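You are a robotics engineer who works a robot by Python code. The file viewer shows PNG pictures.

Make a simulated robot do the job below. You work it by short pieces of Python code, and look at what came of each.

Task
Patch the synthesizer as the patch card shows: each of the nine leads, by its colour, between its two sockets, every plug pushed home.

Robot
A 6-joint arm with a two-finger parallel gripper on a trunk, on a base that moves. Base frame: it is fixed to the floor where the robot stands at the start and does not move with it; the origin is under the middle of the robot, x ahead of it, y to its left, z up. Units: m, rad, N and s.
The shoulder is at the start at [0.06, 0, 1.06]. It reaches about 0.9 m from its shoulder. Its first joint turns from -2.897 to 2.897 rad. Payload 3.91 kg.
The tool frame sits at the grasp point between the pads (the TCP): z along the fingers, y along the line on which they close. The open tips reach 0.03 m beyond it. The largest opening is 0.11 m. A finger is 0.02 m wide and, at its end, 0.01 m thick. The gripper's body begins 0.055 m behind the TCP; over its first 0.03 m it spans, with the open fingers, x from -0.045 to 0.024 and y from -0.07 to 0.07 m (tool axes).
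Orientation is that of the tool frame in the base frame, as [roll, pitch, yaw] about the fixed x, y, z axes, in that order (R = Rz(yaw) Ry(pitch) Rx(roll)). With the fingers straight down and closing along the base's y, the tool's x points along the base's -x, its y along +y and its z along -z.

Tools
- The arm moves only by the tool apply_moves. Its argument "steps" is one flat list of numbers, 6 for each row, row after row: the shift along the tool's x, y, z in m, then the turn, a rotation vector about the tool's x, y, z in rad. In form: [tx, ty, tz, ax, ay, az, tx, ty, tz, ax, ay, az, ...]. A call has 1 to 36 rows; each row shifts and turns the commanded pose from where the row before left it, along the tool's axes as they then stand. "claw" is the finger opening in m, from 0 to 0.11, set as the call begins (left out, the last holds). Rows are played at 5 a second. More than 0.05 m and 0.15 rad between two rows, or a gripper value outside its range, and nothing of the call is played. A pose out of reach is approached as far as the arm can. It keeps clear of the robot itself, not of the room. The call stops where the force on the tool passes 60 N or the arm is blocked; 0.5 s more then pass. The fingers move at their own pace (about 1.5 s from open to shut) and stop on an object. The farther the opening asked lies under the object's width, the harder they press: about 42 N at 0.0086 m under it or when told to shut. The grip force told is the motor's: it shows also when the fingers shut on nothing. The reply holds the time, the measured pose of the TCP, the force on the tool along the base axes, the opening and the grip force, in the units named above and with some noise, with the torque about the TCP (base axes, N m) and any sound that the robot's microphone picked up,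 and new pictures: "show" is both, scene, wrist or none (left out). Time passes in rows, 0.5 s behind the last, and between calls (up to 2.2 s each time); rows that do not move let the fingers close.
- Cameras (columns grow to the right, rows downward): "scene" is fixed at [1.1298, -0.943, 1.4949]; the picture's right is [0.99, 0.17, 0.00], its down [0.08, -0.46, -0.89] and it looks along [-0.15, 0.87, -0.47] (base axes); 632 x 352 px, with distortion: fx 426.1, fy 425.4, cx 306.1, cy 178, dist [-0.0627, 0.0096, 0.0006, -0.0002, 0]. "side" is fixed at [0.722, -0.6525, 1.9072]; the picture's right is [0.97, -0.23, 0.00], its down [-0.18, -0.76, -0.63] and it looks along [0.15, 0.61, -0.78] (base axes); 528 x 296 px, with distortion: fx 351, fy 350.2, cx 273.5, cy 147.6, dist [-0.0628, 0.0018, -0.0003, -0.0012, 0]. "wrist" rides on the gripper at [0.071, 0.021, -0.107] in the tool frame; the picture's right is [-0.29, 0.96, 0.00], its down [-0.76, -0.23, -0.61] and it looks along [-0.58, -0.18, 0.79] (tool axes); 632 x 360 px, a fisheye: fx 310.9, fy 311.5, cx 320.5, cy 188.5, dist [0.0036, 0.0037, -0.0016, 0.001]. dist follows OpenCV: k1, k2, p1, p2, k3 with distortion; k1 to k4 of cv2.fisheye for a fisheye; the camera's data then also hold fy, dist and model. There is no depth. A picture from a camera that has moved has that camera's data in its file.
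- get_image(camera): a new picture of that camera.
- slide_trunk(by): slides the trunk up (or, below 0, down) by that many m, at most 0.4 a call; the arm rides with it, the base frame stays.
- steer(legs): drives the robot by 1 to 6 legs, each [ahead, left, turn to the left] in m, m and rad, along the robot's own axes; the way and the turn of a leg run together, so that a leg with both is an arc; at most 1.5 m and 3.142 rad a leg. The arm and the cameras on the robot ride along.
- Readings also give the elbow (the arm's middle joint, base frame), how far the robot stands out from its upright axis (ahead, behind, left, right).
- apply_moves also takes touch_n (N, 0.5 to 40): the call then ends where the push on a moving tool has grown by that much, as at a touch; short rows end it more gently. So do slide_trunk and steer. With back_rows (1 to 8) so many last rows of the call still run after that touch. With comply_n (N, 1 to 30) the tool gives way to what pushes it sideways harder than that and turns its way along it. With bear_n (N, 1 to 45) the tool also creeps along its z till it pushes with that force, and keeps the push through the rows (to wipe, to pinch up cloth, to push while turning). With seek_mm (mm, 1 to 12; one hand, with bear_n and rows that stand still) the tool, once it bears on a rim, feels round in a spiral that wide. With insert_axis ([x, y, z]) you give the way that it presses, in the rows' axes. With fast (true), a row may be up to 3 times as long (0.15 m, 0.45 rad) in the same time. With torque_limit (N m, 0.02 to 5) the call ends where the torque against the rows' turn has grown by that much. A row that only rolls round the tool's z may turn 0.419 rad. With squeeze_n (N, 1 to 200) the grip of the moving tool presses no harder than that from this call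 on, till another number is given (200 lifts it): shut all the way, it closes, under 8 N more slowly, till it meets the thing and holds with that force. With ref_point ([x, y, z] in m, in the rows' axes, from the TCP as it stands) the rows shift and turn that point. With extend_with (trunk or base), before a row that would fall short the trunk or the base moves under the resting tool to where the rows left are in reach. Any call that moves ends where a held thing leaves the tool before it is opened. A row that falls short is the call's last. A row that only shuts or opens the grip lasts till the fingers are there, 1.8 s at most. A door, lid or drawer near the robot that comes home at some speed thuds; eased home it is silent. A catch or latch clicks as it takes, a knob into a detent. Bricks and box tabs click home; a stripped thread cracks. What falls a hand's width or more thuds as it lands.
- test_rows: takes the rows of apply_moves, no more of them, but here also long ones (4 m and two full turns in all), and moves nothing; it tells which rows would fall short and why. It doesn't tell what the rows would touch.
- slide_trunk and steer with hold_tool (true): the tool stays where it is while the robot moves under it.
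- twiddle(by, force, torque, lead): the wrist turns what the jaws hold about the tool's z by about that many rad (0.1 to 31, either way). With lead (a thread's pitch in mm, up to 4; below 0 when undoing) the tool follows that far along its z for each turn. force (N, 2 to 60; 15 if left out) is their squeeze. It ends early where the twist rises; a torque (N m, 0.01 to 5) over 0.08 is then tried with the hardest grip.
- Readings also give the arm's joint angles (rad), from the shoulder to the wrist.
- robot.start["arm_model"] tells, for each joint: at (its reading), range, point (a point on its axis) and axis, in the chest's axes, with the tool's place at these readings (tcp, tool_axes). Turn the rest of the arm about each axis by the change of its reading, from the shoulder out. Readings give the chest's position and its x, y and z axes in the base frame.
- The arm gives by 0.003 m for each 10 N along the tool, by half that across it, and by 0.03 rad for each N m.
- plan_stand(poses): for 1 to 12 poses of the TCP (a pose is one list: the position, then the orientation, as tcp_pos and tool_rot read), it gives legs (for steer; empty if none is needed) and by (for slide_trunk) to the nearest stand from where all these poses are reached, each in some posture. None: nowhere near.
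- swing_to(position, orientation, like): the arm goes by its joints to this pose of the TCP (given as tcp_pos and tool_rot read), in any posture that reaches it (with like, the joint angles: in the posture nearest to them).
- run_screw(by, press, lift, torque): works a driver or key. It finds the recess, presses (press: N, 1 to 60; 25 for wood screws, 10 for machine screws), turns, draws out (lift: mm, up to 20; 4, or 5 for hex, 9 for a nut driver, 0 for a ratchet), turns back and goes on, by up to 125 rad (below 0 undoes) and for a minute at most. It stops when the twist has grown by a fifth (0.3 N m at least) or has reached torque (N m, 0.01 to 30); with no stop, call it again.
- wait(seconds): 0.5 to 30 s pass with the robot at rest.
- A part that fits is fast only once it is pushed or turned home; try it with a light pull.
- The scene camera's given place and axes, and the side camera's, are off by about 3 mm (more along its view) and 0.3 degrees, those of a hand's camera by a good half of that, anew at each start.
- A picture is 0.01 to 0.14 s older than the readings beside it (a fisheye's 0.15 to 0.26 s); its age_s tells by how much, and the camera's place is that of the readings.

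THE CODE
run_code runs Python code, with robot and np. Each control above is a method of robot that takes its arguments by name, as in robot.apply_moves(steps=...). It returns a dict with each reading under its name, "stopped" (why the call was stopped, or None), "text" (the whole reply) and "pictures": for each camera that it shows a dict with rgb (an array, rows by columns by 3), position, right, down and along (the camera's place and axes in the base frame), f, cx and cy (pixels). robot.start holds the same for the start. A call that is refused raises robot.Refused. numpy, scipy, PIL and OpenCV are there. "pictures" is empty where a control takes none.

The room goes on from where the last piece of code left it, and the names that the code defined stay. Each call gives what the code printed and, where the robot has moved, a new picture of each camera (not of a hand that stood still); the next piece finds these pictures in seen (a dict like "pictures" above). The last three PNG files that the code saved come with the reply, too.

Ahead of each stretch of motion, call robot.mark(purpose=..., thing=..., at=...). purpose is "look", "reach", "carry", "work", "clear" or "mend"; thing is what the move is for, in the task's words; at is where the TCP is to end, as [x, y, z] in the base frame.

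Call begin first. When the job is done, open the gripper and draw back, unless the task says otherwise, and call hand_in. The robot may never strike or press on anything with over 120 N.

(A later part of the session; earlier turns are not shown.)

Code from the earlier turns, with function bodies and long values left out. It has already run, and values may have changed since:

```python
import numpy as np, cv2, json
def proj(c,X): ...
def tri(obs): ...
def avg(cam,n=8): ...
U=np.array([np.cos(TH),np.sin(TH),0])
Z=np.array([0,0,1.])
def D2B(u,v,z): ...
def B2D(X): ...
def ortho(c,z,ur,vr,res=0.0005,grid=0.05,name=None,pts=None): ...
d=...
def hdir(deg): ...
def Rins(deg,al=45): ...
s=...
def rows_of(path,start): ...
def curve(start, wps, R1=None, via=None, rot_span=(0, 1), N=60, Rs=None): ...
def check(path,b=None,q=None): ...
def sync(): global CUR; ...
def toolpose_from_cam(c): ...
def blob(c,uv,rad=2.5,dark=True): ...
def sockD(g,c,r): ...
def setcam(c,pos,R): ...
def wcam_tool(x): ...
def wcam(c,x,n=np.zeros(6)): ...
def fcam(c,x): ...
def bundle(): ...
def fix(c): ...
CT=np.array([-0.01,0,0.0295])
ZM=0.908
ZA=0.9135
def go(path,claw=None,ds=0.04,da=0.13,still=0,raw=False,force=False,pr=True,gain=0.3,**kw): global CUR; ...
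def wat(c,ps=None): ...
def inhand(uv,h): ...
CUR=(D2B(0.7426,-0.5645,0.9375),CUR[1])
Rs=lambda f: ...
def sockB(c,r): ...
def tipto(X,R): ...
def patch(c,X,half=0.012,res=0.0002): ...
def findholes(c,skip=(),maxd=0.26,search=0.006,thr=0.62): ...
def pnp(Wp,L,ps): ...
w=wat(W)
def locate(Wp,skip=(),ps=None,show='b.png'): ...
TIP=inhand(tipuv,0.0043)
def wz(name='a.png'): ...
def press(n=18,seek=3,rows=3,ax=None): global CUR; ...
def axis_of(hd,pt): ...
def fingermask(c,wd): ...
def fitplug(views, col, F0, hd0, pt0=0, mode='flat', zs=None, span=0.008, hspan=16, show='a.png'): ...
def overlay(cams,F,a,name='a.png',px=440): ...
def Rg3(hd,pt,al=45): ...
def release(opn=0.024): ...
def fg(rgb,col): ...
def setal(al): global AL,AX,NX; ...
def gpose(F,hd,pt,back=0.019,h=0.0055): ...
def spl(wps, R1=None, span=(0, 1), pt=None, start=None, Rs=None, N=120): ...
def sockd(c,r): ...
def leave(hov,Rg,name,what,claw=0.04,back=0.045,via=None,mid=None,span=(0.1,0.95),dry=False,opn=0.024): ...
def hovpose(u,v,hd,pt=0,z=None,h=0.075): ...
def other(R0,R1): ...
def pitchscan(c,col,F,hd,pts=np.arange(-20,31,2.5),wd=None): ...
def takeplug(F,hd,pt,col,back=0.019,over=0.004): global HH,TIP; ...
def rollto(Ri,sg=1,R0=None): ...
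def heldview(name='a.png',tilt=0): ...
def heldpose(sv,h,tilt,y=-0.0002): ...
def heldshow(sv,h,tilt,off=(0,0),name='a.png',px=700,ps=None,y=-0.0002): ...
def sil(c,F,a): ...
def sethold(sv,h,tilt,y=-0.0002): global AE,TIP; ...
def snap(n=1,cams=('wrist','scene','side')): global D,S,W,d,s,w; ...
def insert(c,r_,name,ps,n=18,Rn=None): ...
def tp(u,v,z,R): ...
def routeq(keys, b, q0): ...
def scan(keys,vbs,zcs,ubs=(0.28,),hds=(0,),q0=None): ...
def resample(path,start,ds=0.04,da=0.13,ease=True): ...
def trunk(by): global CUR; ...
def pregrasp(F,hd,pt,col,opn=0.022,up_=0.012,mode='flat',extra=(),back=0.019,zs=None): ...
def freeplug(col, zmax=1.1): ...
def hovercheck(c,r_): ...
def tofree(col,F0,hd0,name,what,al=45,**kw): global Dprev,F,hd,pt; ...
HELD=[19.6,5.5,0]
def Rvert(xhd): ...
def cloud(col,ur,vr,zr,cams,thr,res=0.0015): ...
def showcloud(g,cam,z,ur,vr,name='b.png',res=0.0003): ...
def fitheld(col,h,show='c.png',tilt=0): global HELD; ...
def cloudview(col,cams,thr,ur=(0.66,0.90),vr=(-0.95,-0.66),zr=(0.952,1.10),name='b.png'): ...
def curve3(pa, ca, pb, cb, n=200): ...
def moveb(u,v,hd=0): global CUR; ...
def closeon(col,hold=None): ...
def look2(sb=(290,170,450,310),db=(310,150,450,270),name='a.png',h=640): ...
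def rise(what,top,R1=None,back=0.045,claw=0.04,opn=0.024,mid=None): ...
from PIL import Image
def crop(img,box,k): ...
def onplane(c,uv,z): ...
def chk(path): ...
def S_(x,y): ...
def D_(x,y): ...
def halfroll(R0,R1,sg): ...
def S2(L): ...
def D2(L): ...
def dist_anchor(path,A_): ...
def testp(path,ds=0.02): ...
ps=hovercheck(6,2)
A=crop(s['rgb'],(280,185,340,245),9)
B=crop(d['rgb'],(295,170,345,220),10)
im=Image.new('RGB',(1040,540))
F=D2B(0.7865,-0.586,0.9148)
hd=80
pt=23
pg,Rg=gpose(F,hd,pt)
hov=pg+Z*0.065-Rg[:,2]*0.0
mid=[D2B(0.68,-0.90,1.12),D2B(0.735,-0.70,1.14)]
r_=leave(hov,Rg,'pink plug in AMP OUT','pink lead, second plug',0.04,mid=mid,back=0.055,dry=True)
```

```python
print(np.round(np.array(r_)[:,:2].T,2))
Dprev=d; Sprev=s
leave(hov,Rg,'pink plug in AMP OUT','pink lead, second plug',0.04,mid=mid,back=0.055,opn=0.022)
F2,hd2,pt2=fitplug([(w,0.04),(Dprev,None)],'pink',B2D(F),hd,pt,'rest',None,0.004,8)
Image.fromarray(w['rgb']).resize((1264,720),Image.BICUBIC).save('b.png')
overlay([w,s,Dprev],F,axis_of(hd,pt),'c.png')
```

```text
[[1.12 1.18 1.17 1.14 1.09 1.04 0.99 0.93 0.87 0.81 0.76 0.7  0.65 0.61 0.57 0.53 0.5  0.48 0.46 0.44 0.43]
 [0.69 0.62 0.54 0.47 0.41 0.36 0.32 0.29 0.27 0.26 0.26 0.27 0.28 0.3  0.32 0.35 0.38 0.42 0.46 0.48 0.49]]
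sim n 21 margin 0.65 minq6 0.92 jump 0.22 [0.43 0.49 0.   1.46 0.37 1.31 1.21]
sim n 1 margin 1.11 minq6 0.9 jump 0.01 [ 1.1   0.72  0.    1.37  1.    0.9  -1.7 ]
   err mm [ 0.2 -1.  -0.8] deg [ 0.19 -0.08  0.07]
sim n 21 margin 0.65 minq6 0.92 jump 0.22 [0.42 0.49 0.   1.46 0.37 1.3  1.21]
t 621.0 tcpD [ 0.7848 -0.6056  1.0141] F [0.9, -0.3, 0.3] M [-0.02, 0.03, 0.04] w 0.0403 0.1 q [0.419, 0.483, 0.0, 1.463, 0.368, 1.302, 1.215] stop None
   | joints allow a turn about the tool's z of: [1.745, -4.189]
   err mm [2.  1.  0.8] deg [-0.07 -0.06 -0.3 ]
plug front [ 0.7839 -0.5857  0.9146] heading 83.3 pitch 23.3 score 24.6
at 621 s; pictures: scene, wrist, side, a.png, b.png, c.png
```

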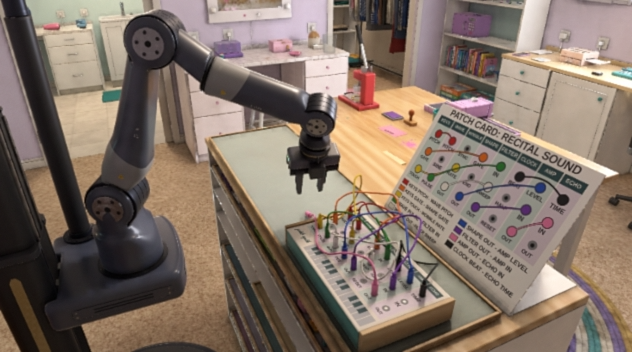

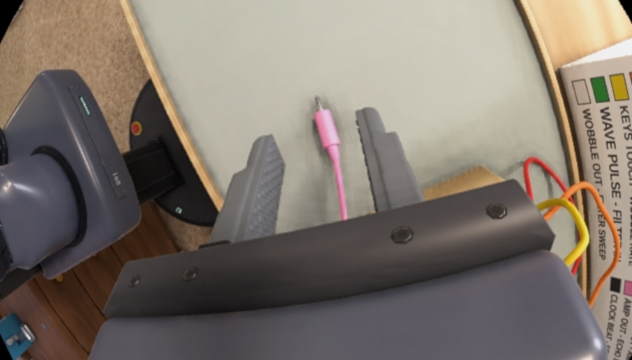

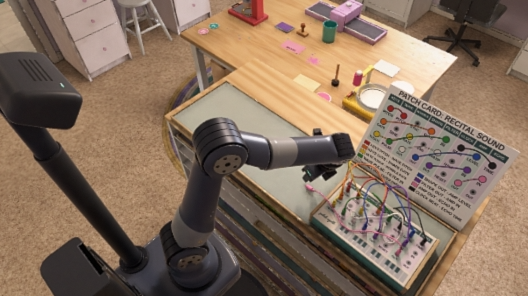

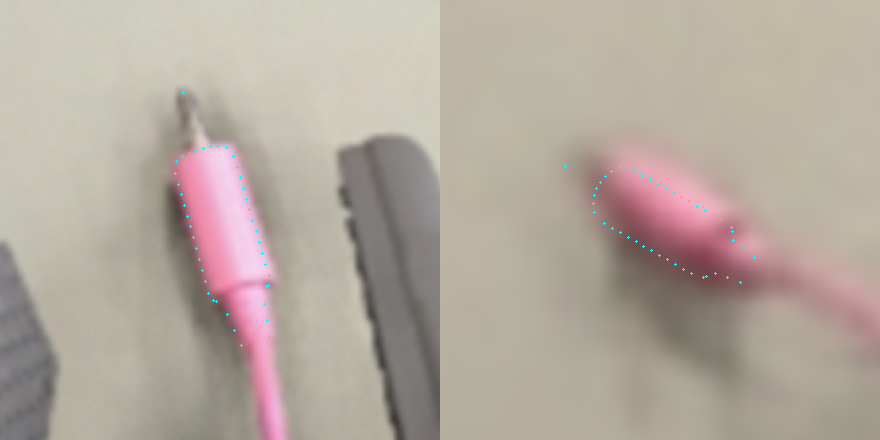

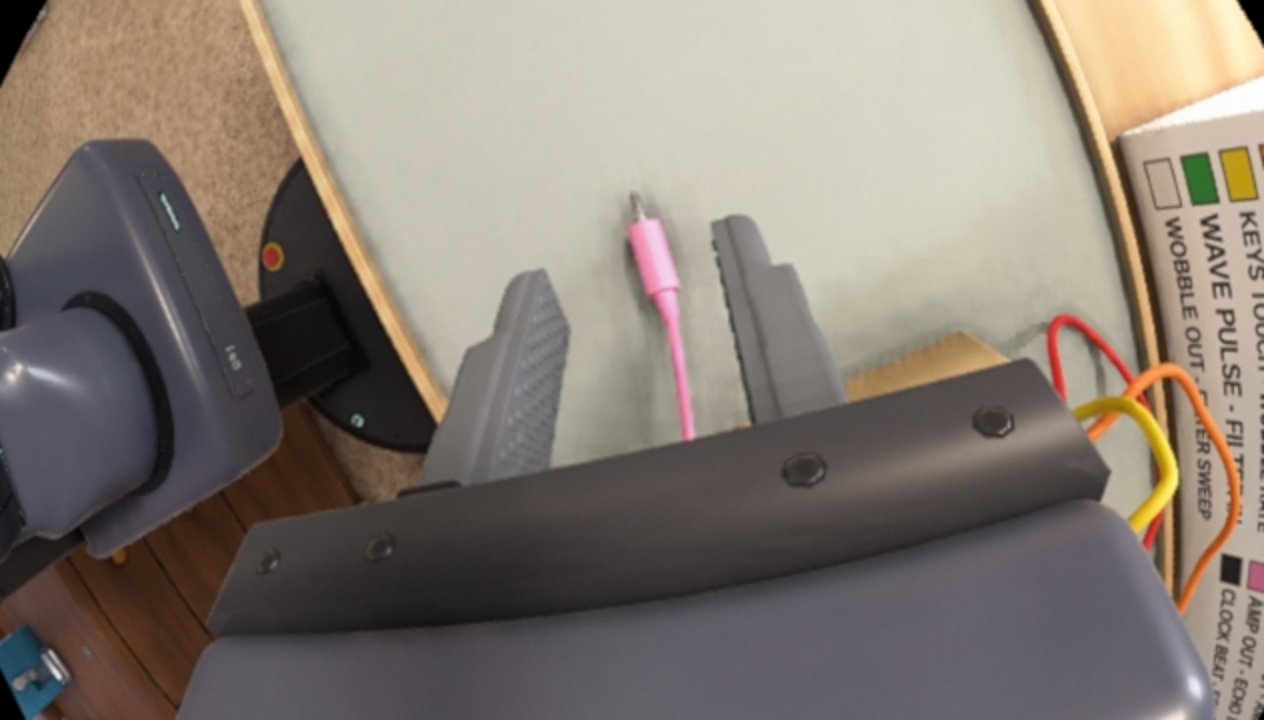

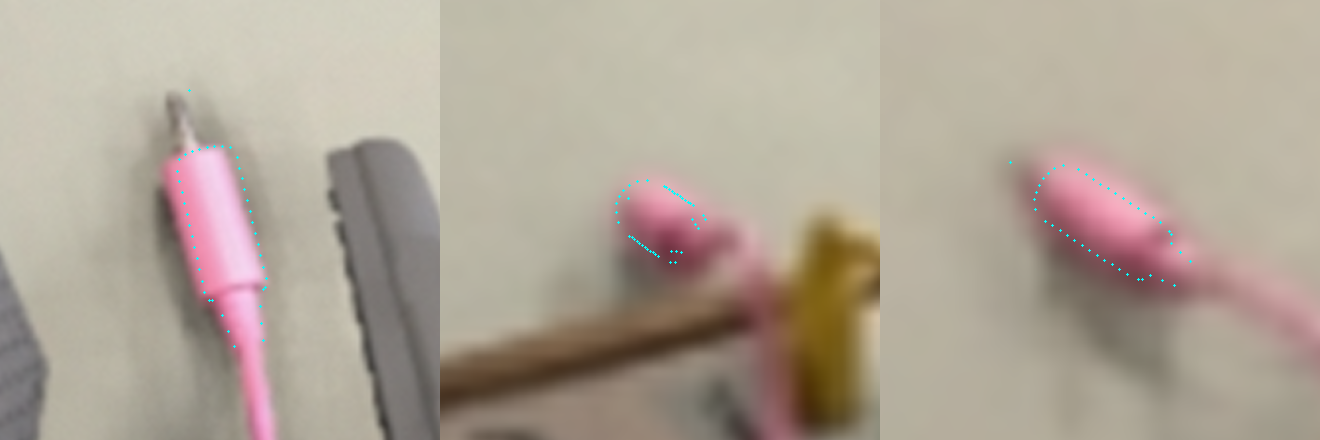

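```python
F=F2+0.0005*U; hd=84.5
pitchscan(s,'pink',F,hd,pts=np.arange(10,40,2.)); pitchscan(Dprev,'pink',F,hd,pts=np.arange(10,40,2.)); pitchscan(w,'pink',F,hd,pts=np.arange(10,40,2.))
S5=avg('scene',6) if False else s
A=crop(s['rgb'],(298,203,322,227),20); B=crop(Dprev['rgb'],(301,179,325,203),20); C=crop(w['rgb'],(295,90,365,170),6)
im=Image.new('RGB',(1380,480)); im.paste(A,(0,0)); im.paste(B,(480,0)); im.paste(C,(960,0))
from PIL import ImageDraw
dr=ImageDraw.Draw(im)
for p_,colr in ((18,(0,255,255)),(23,(0,255,0)),(28,(0,0,255))):
    ax=axis_of(hd,p_); Fz=F.copy(); Fz[2]=ZM+0.0138*np.sin(np.radians(p_))+0.00175*np.cos(np.radians(p_))-0.0004
    for cam,box,k,ox in ((s,(298,203),20,0),(Dprev,(301,179),20,480),(w,(295,90),6,960)):
        for t in (0.0138,0,-0.025,-0.036):
            uv=np.array(proj(cam,Fz+t*ax)).reshape(-1); x,y=(uv-box+.5)*k; dr.ellipse([ox+x-2,y-2,ox+x+2,y+2],fill=colr)
im.save('a.png')
```

```text
[[24.0, 17.05, 1.13, 0.79], [26.0, 17.01, 1.14, 1.04], [22.0, 16.95, 1.11, 0.54], [28.0, 16.83, 1.25, 1.28]]
[[20.0, 16.81, 0.1, 0.1], [22.0, 16.8, 0.34, 0.33], [18.0, 16.78, 0.06, -0.06], [24.0, 16.77, 0.42, 0.51]]
[[22.0, 8.77, -1.46, 0.47], [24.0, 8.77, -1.25, 0.62], [20.0, 8.74, -1.61, 0.36], [26.0, 8.73, -1.1, 0.68]]
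at 621 s; pictures: a.png
```

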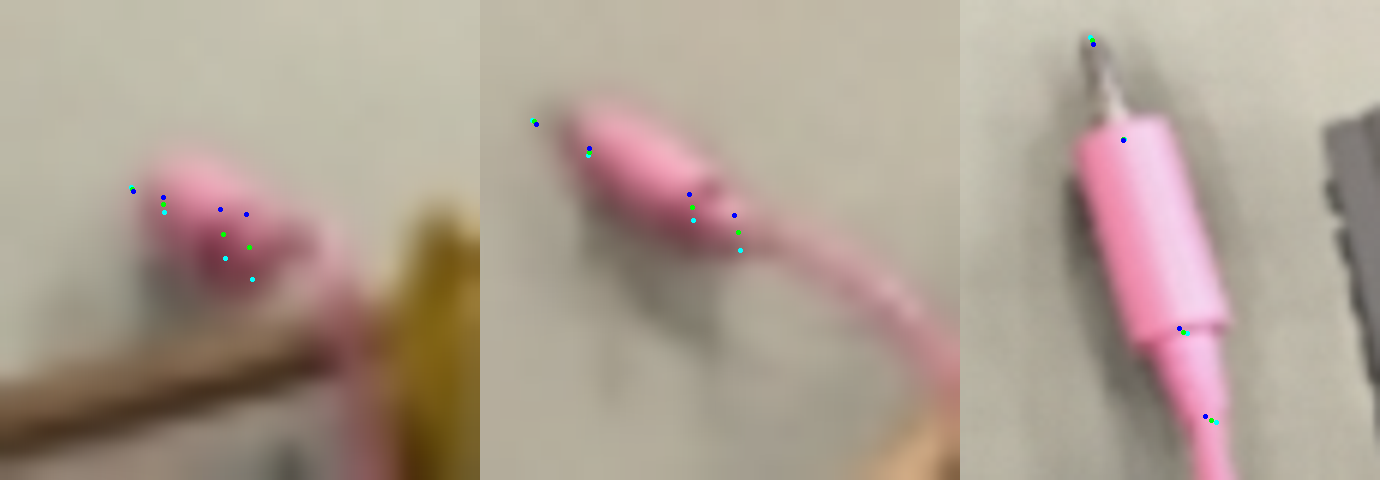

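```python
pt=22.5; hd=84.0
F[2]=0.9146
pg,Rg=gpose(F,hd,pt,0.0195)
robot.mark(purpose='reach',thing='pink lead, second plug',at=[float(x) for x in pg])
go(curve(CUR,[pg+Z*0.035,pg+Z*0.011],Rg,rot_span=(0,0.7)),claw=0.022,ds=0.02,still=2)
snap()
overlay([w,s],F,axis_of(hd,pt),'a.png',600)
```

```text
sim n 5 margin 0.71 minq6 1.2 jump 0.05 [0.43 0.58 0.   1.51 0.38 1.2  1.09]
t 622.5 tcpD [ 0.7831 -0.6079  0.9572] F [-0.7, 0.9, 0.3] M [0.02, 0.04, -0.01] w 0.0217 0.1 q [0.424, 0.574, 0.0, 1.515, 0.384, 1.197, 1.087] stop None
   | mean force: [-0.16, -0.22, -0.34]
   | joints allow a turn about the tool's z of: [1.92, -4.014]
   err mm [ 0.9 -0.7 -1.9] deg [-0.02 -0.11 -0.13]
at 623 s; pictures: scene, wrist, side, a.png
```

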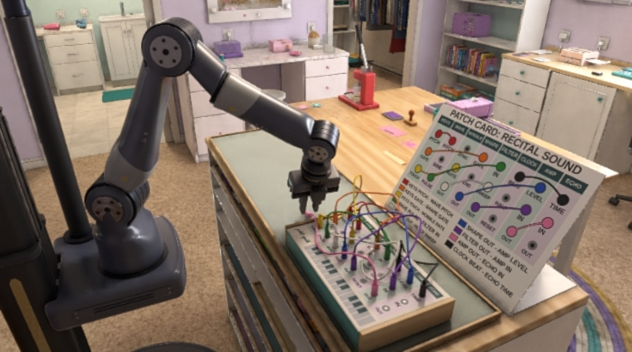

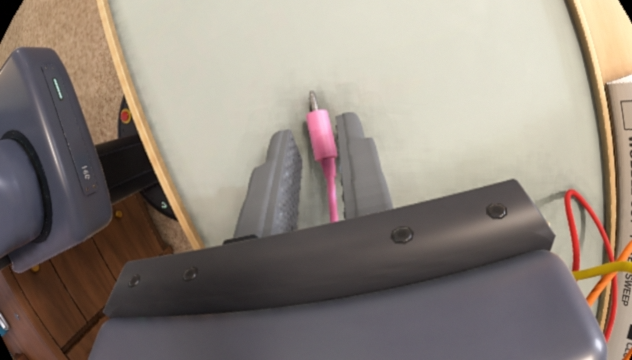

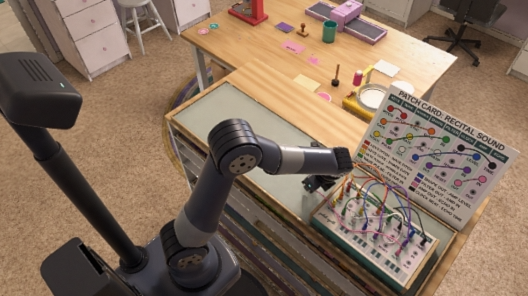

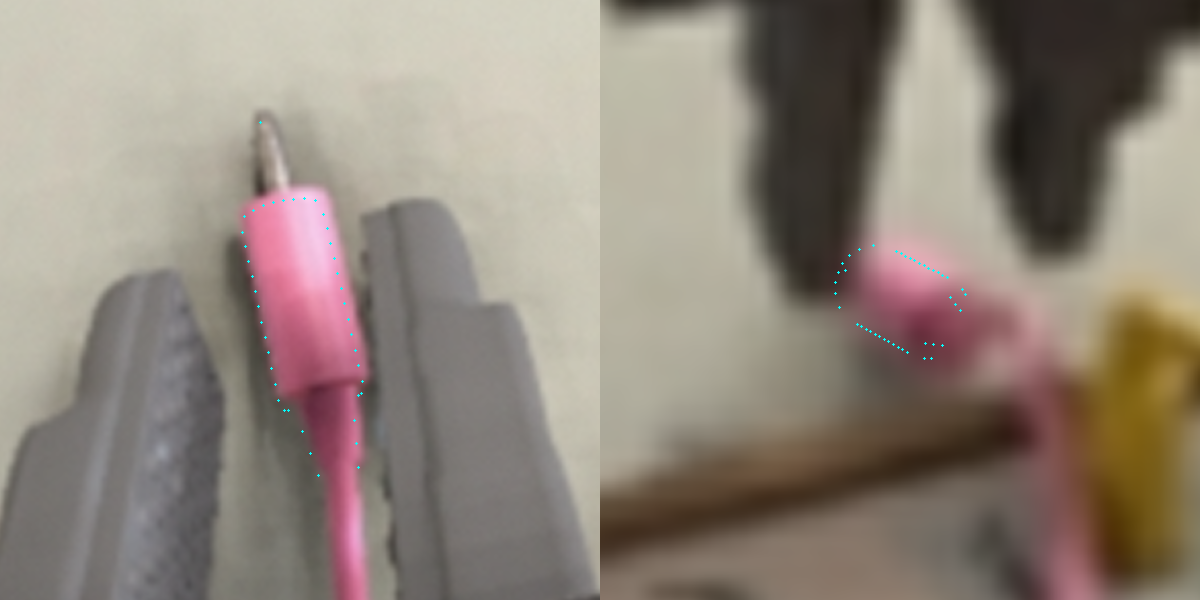

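```python
hd=84.4
F=F+0.0014*hdir(hd)-0.0007*np.cross(Z,hdir(hd))
pg,Rg=gpose(F,hd,pt,0.0195,0.0055)
r=go([(pg+Z*z,Rg) for z in (0.006,0.002,0.0)],raw=True,touch_n=2.5,still=1)
if r is None or not r.get('stopped'):
    r=go([(pg,Rg)],raw=True,claw=0.0,still=2)
    snap()
    fitheld('pink',0.0055)
    print(HELD,TIP,AE)
    heldshow(*HELD)
```

```text
sim n 3 margin 0.81 minq6 1.18 jump 0.01 [0.42 0.6  0.   1.52 0.38 1.18 1.07]
t 623.5 tcpD [ 0.7841 -0.6072  0.9472] F [-0.7, -0.9, 0.3] M [0.0, 0.02, 0.02] w 0.0217 0.0 q [0.421, 0.593, 0.0, 1.527, 0.386, 1.171, 1.072] stop None
   | joints allow a turn about the tool's z of: [1.92, -4.014]
   err mm [ 1.  -1.3 -0.9] deg [-0.13 -0.03  0.08]
sim n 1 margin 0.83 minq6 1.18 jump 0.01 [0.42 0.6  0.   1.52 0.38 1.18 1.07]
t 624.7 tcpD [ 0.7839 -0.6068  0.9477] F [-0.6, -1.0, -1.0] M [0.0, -0.01, 0.0] w 0.0104 41.6 q [0.421, 0.592, 0.0, 1.527, 0.386, 1.173, 1.073] stop None
   | mean force: [-0.28, -0.17, -0.11]
   | joints allow a turn about the tool's z of: [1.92, -4.014]
   err mm [ 0.8 -0.9 -0.4] deg [-0.13 -0.03  0.08]
held: front 20.0 mm, y 0.02 mm, yaw 0.0 deg, score 5.0
[np.float64(19.811430378497665), 5.5, 0] [ 0.018  -0.0002  0.0489] 44
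at 625 s; pictures: scene, wrist, side, c.png, a.png
```

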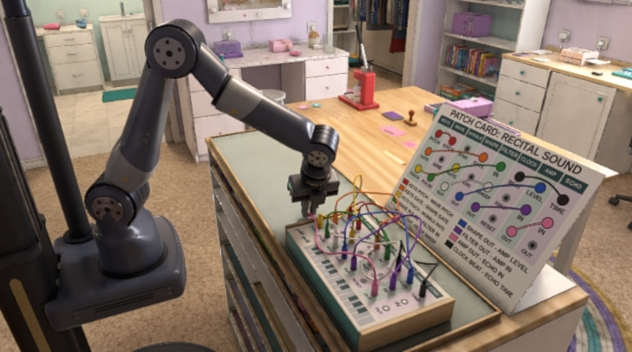

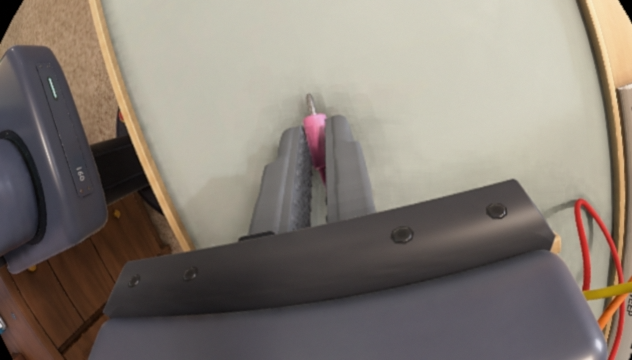

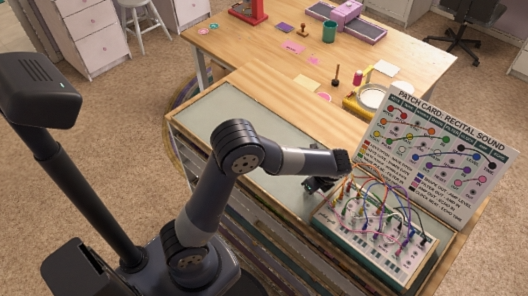

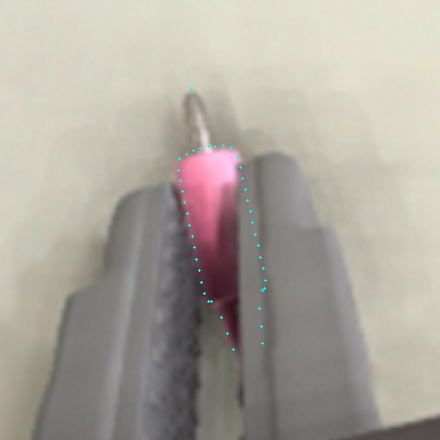

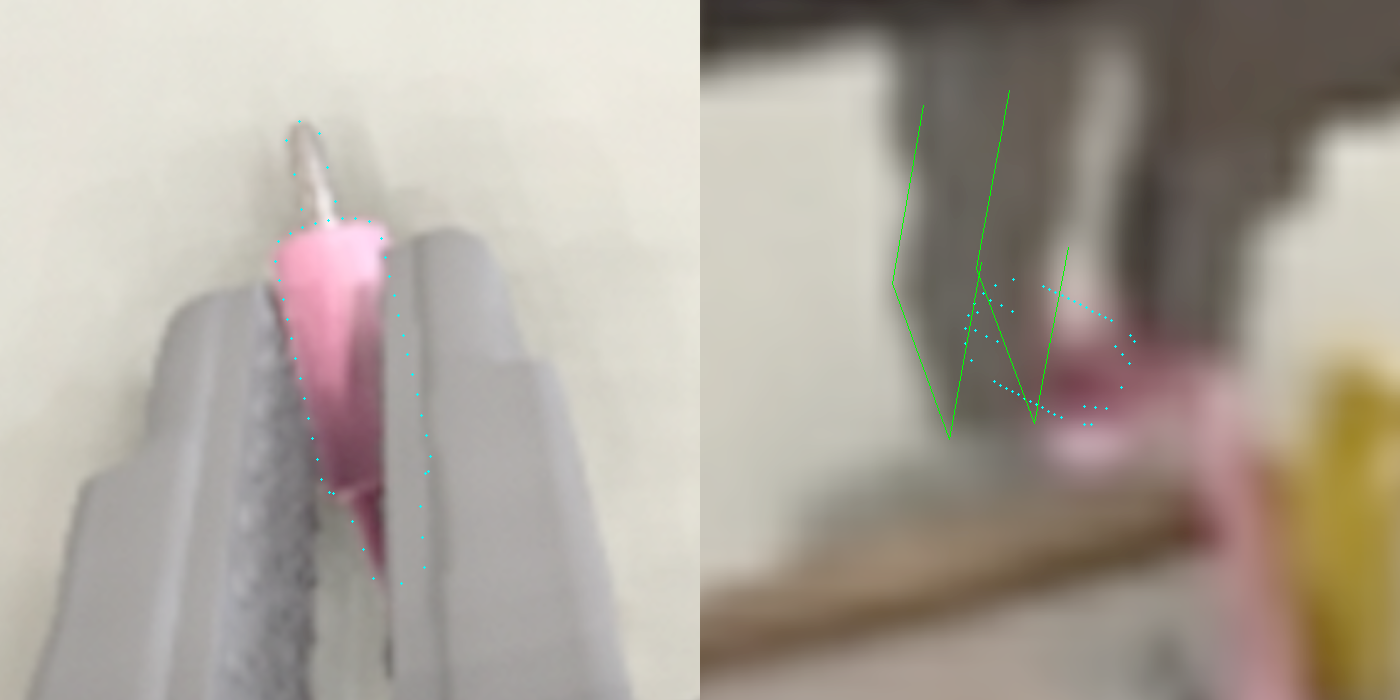

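```python
HELD[1]=5.0;sethold(*HELD)
Ri=Rins(0,AE)
b=sockd(7,1)
wp=[(0.785,-0.582,0.96),(0.768,-0.645,1.06),(0.752,-0.76,1.165),(0.752,-0.88,1.225),(0.78,-0.94,1.232),(0.86,-0.945,1.195),(0.93,-0.945,1.13),(0.96,-0.96,1.06)]
path=spl(wp,Ri,(0.1,0.55)); chk(path)
dist_anchor(path,np.array([0.763,-0.936,0.99]))
okp=testp(path,0.033)
```

```text
sim n 41 margin 0.4 minq6 1.16 jump 0.15 [ 0.83  1.01  0.    0.44  0.62  1.16 -0.92]
margin 0.40 minq5 1.16 jump 0.15 qend [ 0.83  1.01  0.    0.44  0.62  1.16 -0.92]
[ 0.786 -0.573  0.915] 0.323
[ 0.785 -0.584  0.966] 0.307
[ 0.778 -0.608  1.012] 0.288
[ 0.769 -0.641  1.055] 0.274
[ 0.762 -0.675  1.094] 0.268
[ 0.755 -0.714  1.13 ] 0.269
[ 0.752 -0.756  1.162] 0.273
[ 0.752 -0.8    1.191] 0.281
[ 0.752 -0.849  1.216] 0.289
[ 0.755 -0.899  1.228] 0.29
[ 0.783 -0.94   1.232] 0.292
[ 0.831 -0.944  1.212] 0.28
[ 0.878 -0.945  1.183] 0.268
[ 0.918 -0.945  1.146] 0.257
[ 0.945 -0.948  1.104] 0.244
[ 0.96 -0.96  1.06] 0.23
31 every row is in reach
at 625 s; pictures: scene, wrist, side
```

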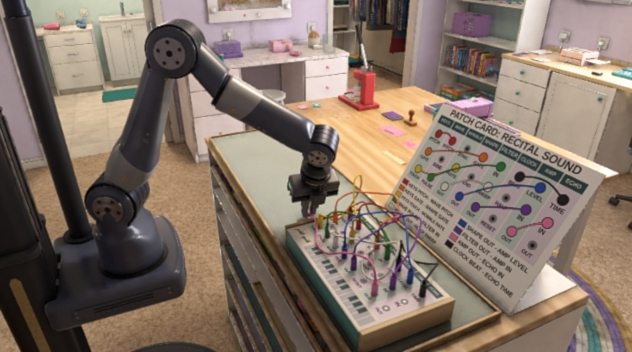

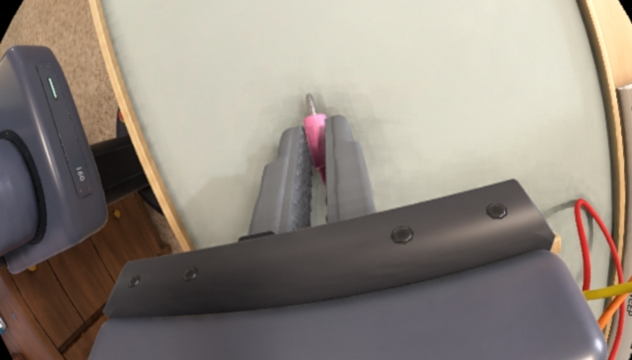

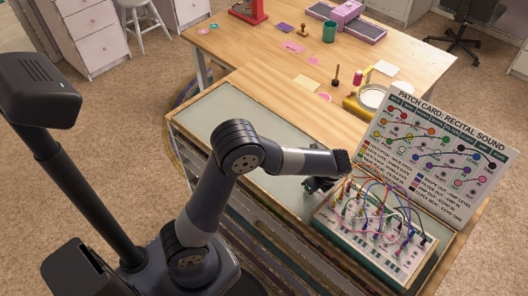

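```python
robot.mark(purpose='carry',thing='pink lead, second plug to ECHO IN',at=[float(x) for x in tp(b[0],b[1],b[2]+0.007,Ri)[0]])
go(path,ds=0.033,still=1)
snap(); look2(sb=(320,170,500,320),db=(330,150,470,270))
```

```text
sim n 31 margin 0.41 minq6 1.16 jump 0.17 [ 0.83  1.01  0.    0.44  0.62  1.16 -0.92]
t 632.0 tcpD [ 0.9377 -0.9604  1.1067] F [-0.5, 0.2, -0.5] M [0.04, 0.01, 0.03] w 0.0104 42.1 q [0.829, 0.988, 0.0, 0.482, 0.623, 1.136, -0.934] stop None
   | joints allow a turn about the tool's z of: [3.84, -2.094]
   err mm [ 0.9 -0.6 -0.2] deg [ 0.04 -0.26 -0.34]
at 632 s; pictures: scene, wrist, side, a.png
```

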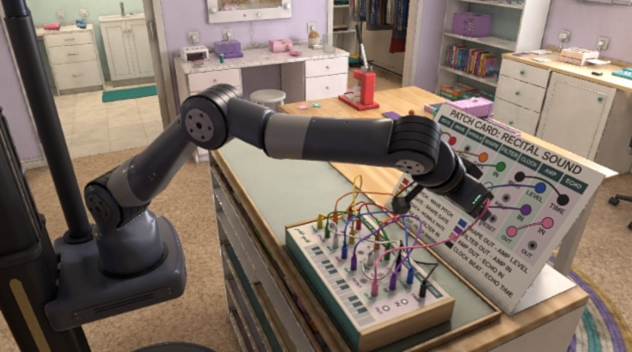

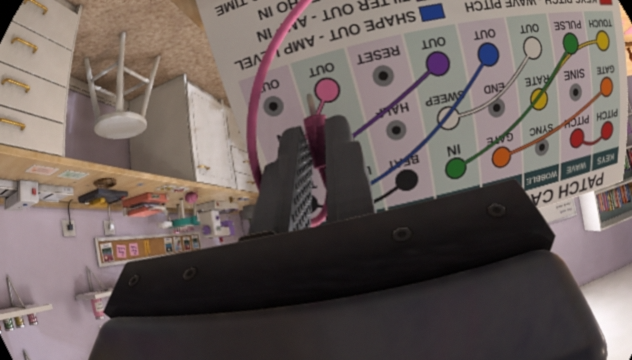

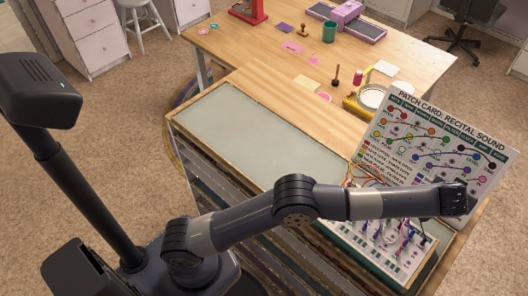

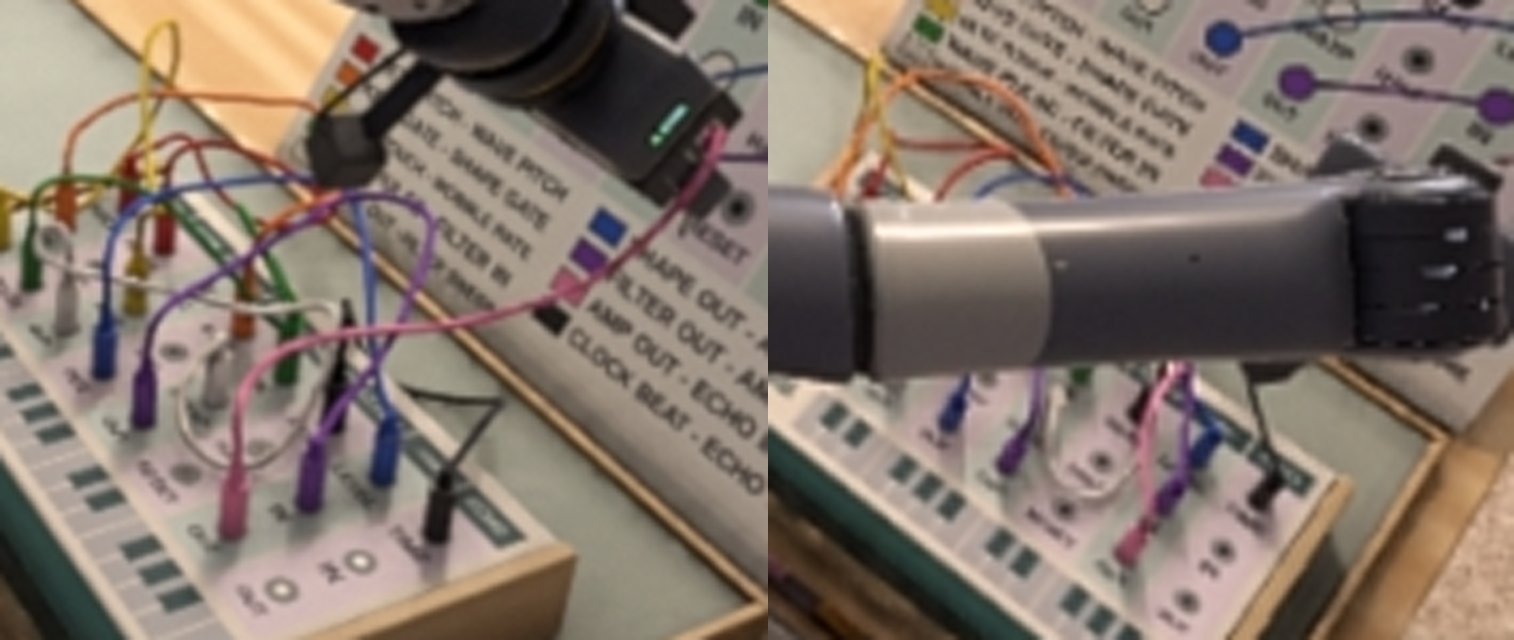

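```python
path=spl([(0.945,-0.982,1.045),(0.89,-0.987,1.045),(0.83,-0.982,1.04),(0.806,-0.978,1.02)],Ri)
go(path,ds=0.018,still=1)
snap(); look2(sb=(320,170,500,320),db=(330,150,470,270))
```

```text
sim n 12 margin 0.38 minq6 1.07 jump 0.08 [ 1.06  0.76  0.    1.    0.8   1.07 -1.35]
t 634.9 tcpD [ 0.7822 -0.9782  1.0676] F [0.7, 0.1, 0.2] M [0.0, 0.01, -0.01] w 0.0104 41.9 q [1.061, 0.749, 0.0, 1.025, 0.796, 1.065, -1.346] stop None
   | joints allow a turn about the tool's z of: [4.363, -1.571]
   err mm [-0.6 -0.4  0.7] deg [ 0.19  0.11 -0.29]
at 635 s; pictures: scene, wrist, side, a.png
```

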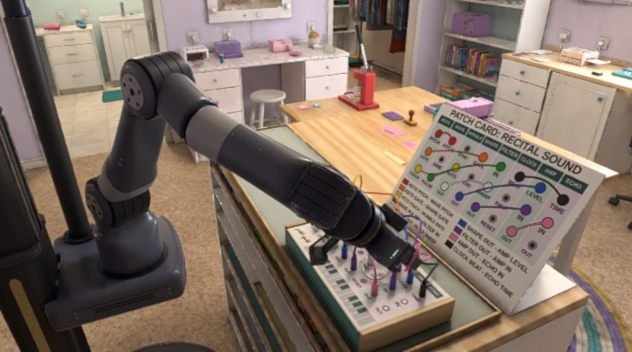

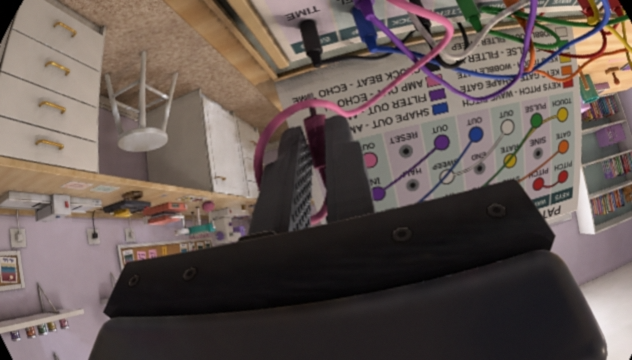

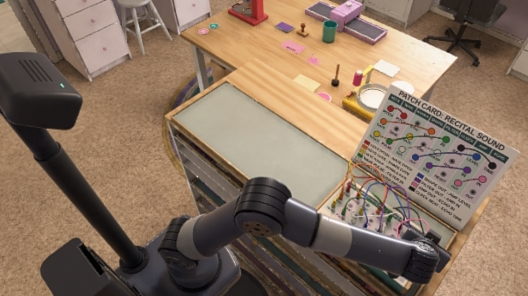

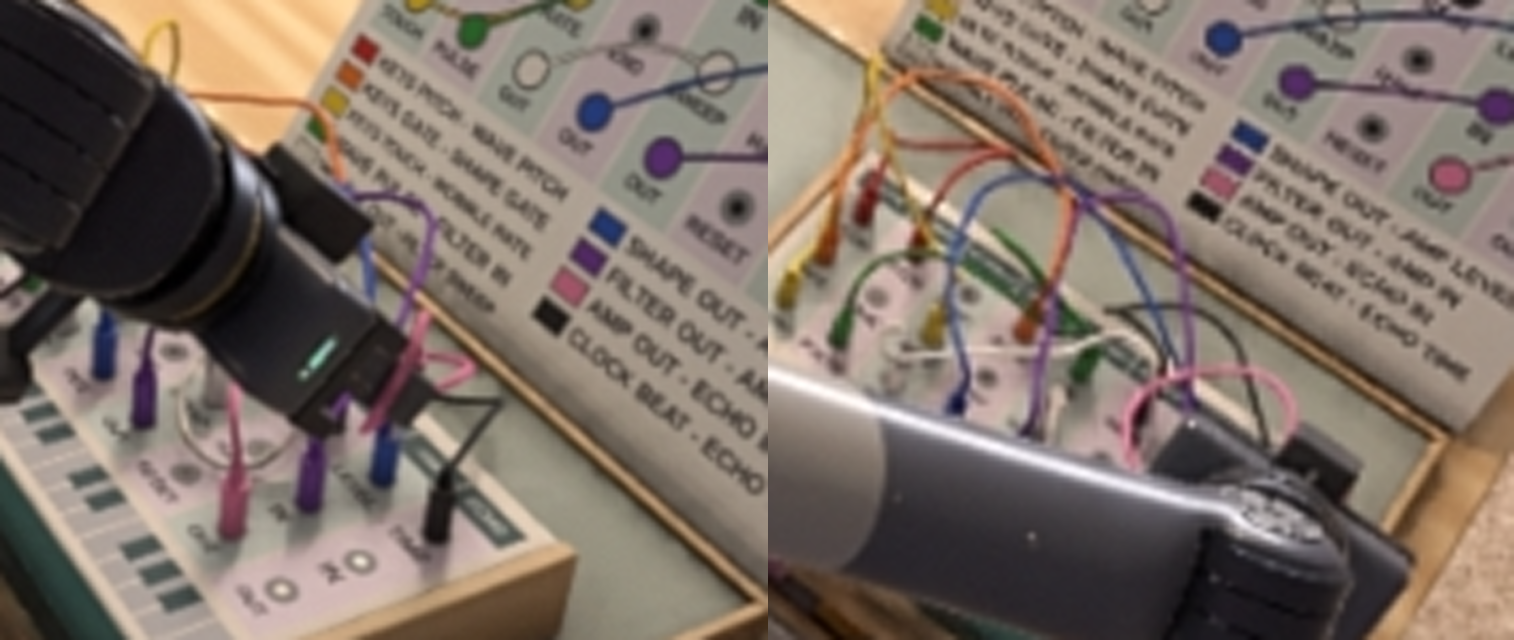

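```python
A=crop(s['rgb'],(375,230,445,290),10); C=crop(w['rgb'],(240,0,470,240),3); B=crop(d['rgb'],(385,205,445,255),8)
im=Image.new('RGB',(1400,1000)); im.paste(A,(0,0)); im.paste(C,(700,0)); im.paste(B,(0,600)); im.save('a.png')
heldshow(*HELD,name='b.png')
```

```text
at 635 s; pictures: a.png, b.png
```

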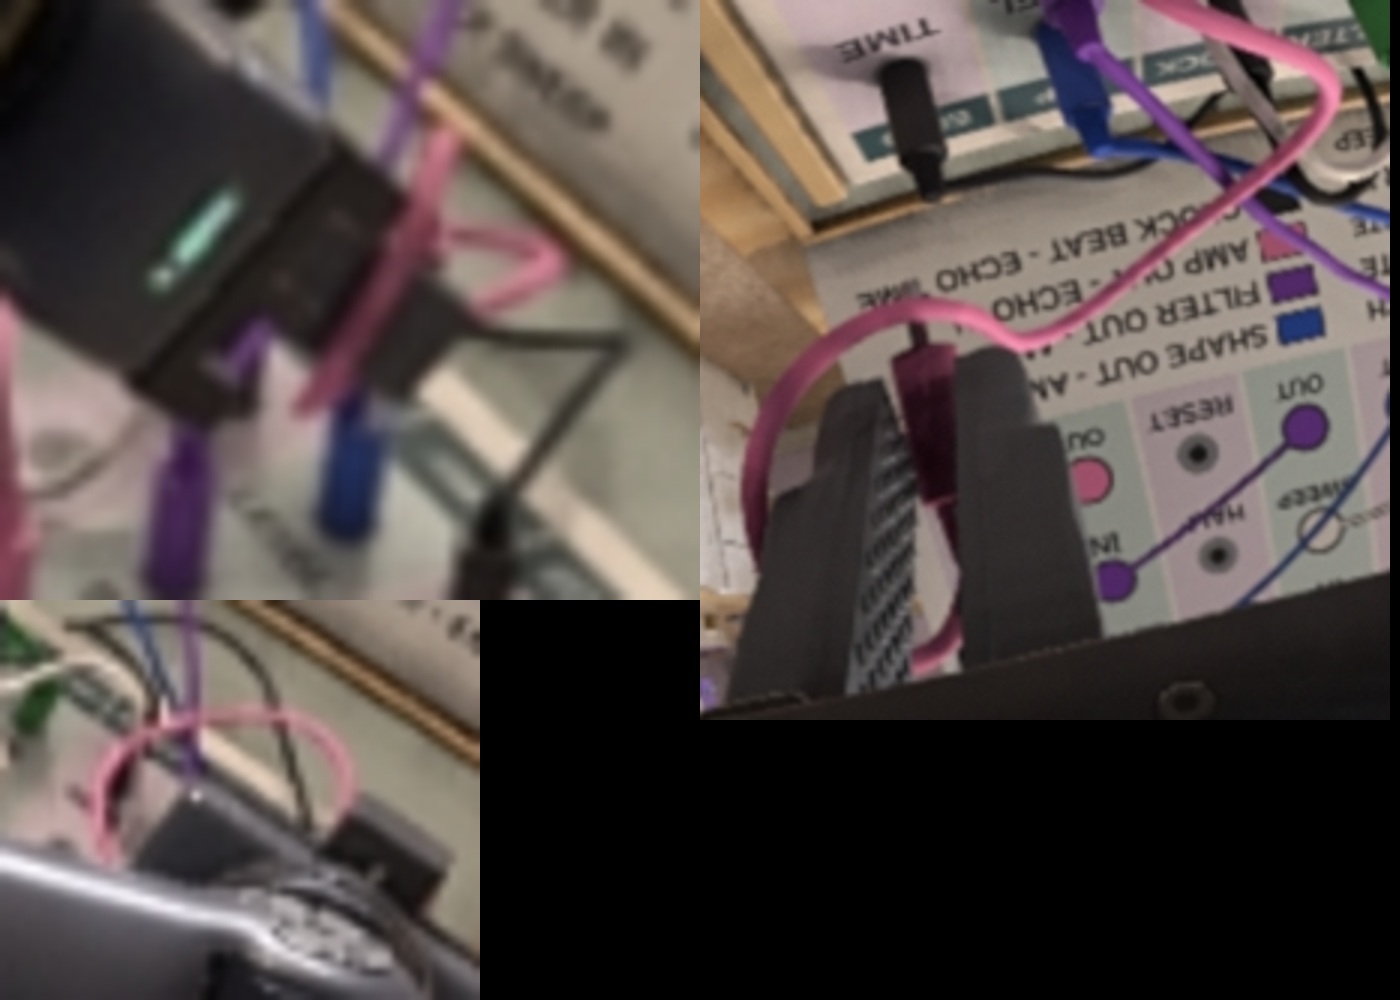

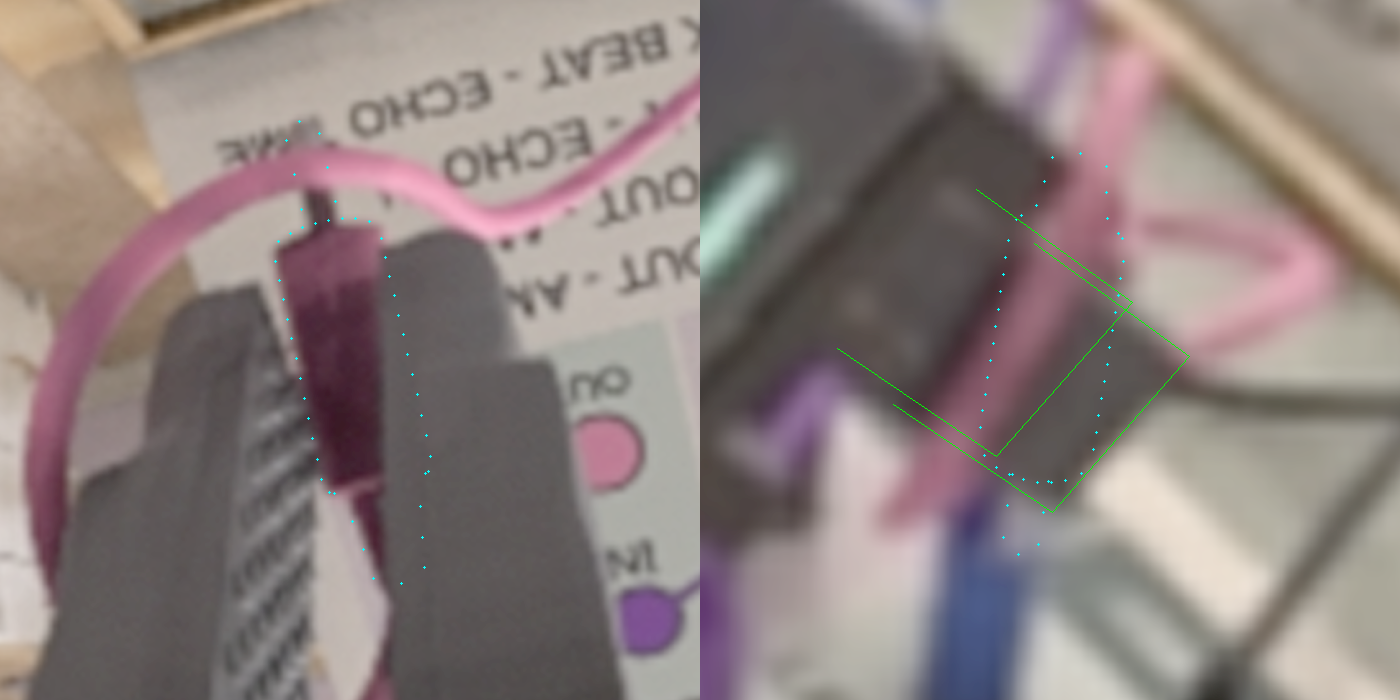

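```python
pa=[(375+(x+.5)/10-.5,230+(y+.5)/10-.5) for x,y in [(430,200),(385,275),(340,355),(305,405),(330,400),(400,350),(480,305),(540,280),(555,260),(520,242),(450,238)]]
pb=[(240+(x-700+.5)/3-.5,(y+.5)/3-.5) for x,y in [(755,540),(752,470),(785,390),(850,330),(920,308),(980,322),(1025,343),(1080,320),(1160,255),(1250,180),(1320,115)]]
r_=curve3(pa,s,pb,w)
tipD=B2D(CUR[0]+CUR[1]@TIP)
print(np.round((r_-tipD)[::len(r_)//20]*1e3))
```

```text
[[-15. -22.  52.]
 [-20. -22.  50.]
 [-23. -23.  48.]
 [-26. -23.  46.]
 [-31. -23.  44.]
 [-34. -21.  37.]
 [-31. -18.  29.]
 [-27. -13.  23.]
 [-22.  -7.  17.]
 [-14.  -1.  11.]
 [ -1.   4.   7.]
 [ 10.   9.   6.]
 [ 19.  12.   6.]
 [ 30.  15.   5.]
 [ 42.  17.   2.]
 [ 58.  27.  -5.]
 [ 72.  41. -17.]
 [ 80.  55. -27.]
 [ 75.  68. -32.]
 [ 87.  86. -47.]
 [107. 108. -68.]]
at 635 s; pictures: none, as the robot has not moved
```

```python
robot.mark(purpose='mend',thing='pink cable caught round its pin',at=[float(x) for x in tp(0.79,-0.975,1.105,Ri)[0]])
path=spl([(0.803,-0.977,1.06),(0.79,-0.975,1.105)],Ri)
go(path,ds=0.018,still=2)
snap(); look2(sb=(320,170,500,320),db=(330,150,470,270))
```

```text
sim n 7 margin 0.77 minq6 1.08 jump 0.03 [ 1.08  0.68  0.    0.88  0.74  1.23 -1.21]
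t 637.4 tcpD [ 0.7654 -0.975   1.1527] F [-0.1, 1.0, -0.7] M [-0.02, 0.04, -0.03] w 0.0104 42.0 q [1.084, 0.672, 0.0, 0.895, 0.737, 1.229, -1.208] stop None
   | mean force: [0.03, 0.22, -0.16]
   | joints allow a turn about the tool's z of: [4.189, -1.745]
   err mm [-1.4 -0.2  0.8] deg [ 0.13  0.28 -0.14]
at 638 s; pictures: scene, wrist, side, a.png
```

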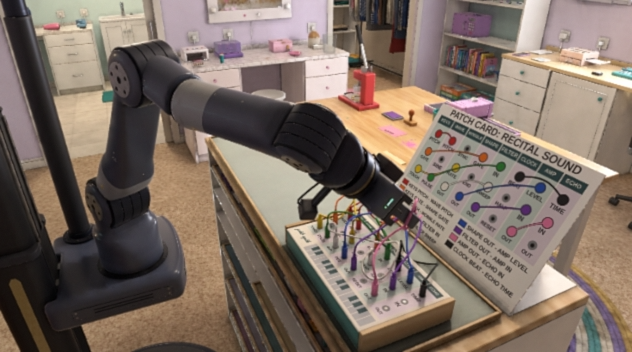

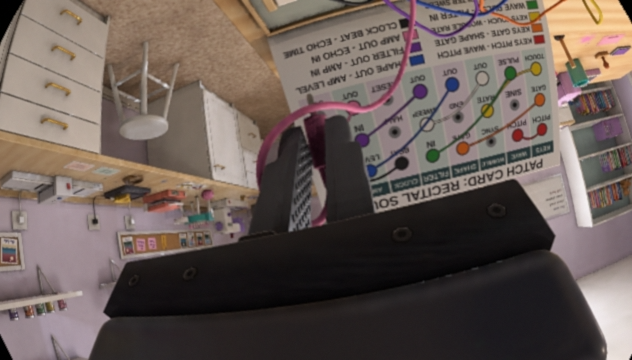

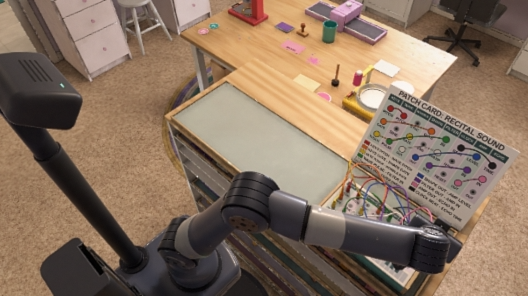

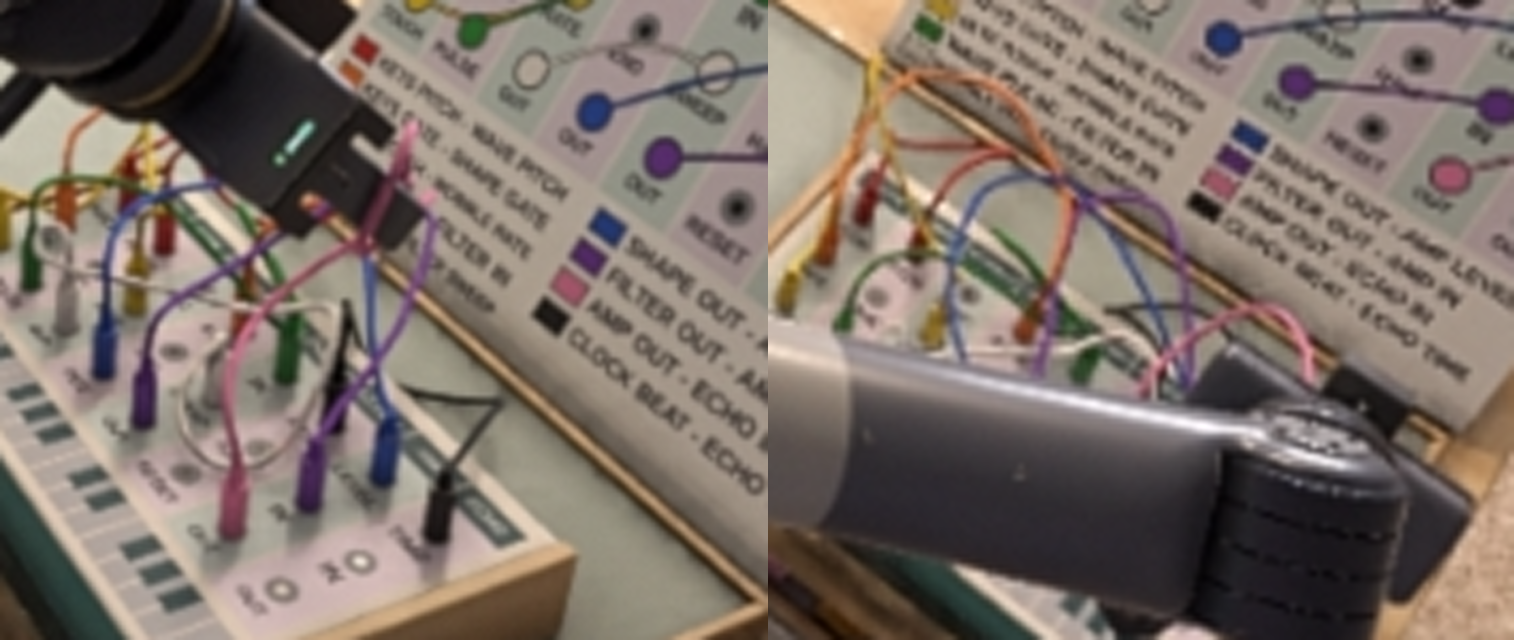

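```python
robot.mark(purpose='mend',thing='pink cable caught round its pin',at=[float(x) for x in tp(0.775,-0.96,1.21,Ri)[0]])
path=spl([(0.782,-0.968,1.16),(0.775,-0.96,1.21)],Ri)
go(path,ds=0.012,still=2,touch_n=2.5)
snap(); look2(sb=(320,120,500,320),db=(330,130,470,270))
```

```text
sim n 11 margin 0.55 minq6 1.24 jump 0.03 [ 1.09  0.64  0.    0.64  0.7   1.46 -1.02]
t 643.1 tcpD [ 0.7523 -0.9601  1.255 ] F [-0.1, -0.1, 0.7] M [0.01, -0.02, -0.01] w 0.0104 41.6 q [1.096, 0.627, 0.0, 0.658, 0.7, 1.45, -1.031] stop None
   | mean force: [0.01, -0.15, 0.2]
   | joints allow a turn about the tool's z of: [4.014, -1.92]
   err mm [ 0.5 -0.3 -1.9] deg [0.16 0.02 0.03]
at 643 s; pictures: scene, wrist, side, a.png
```

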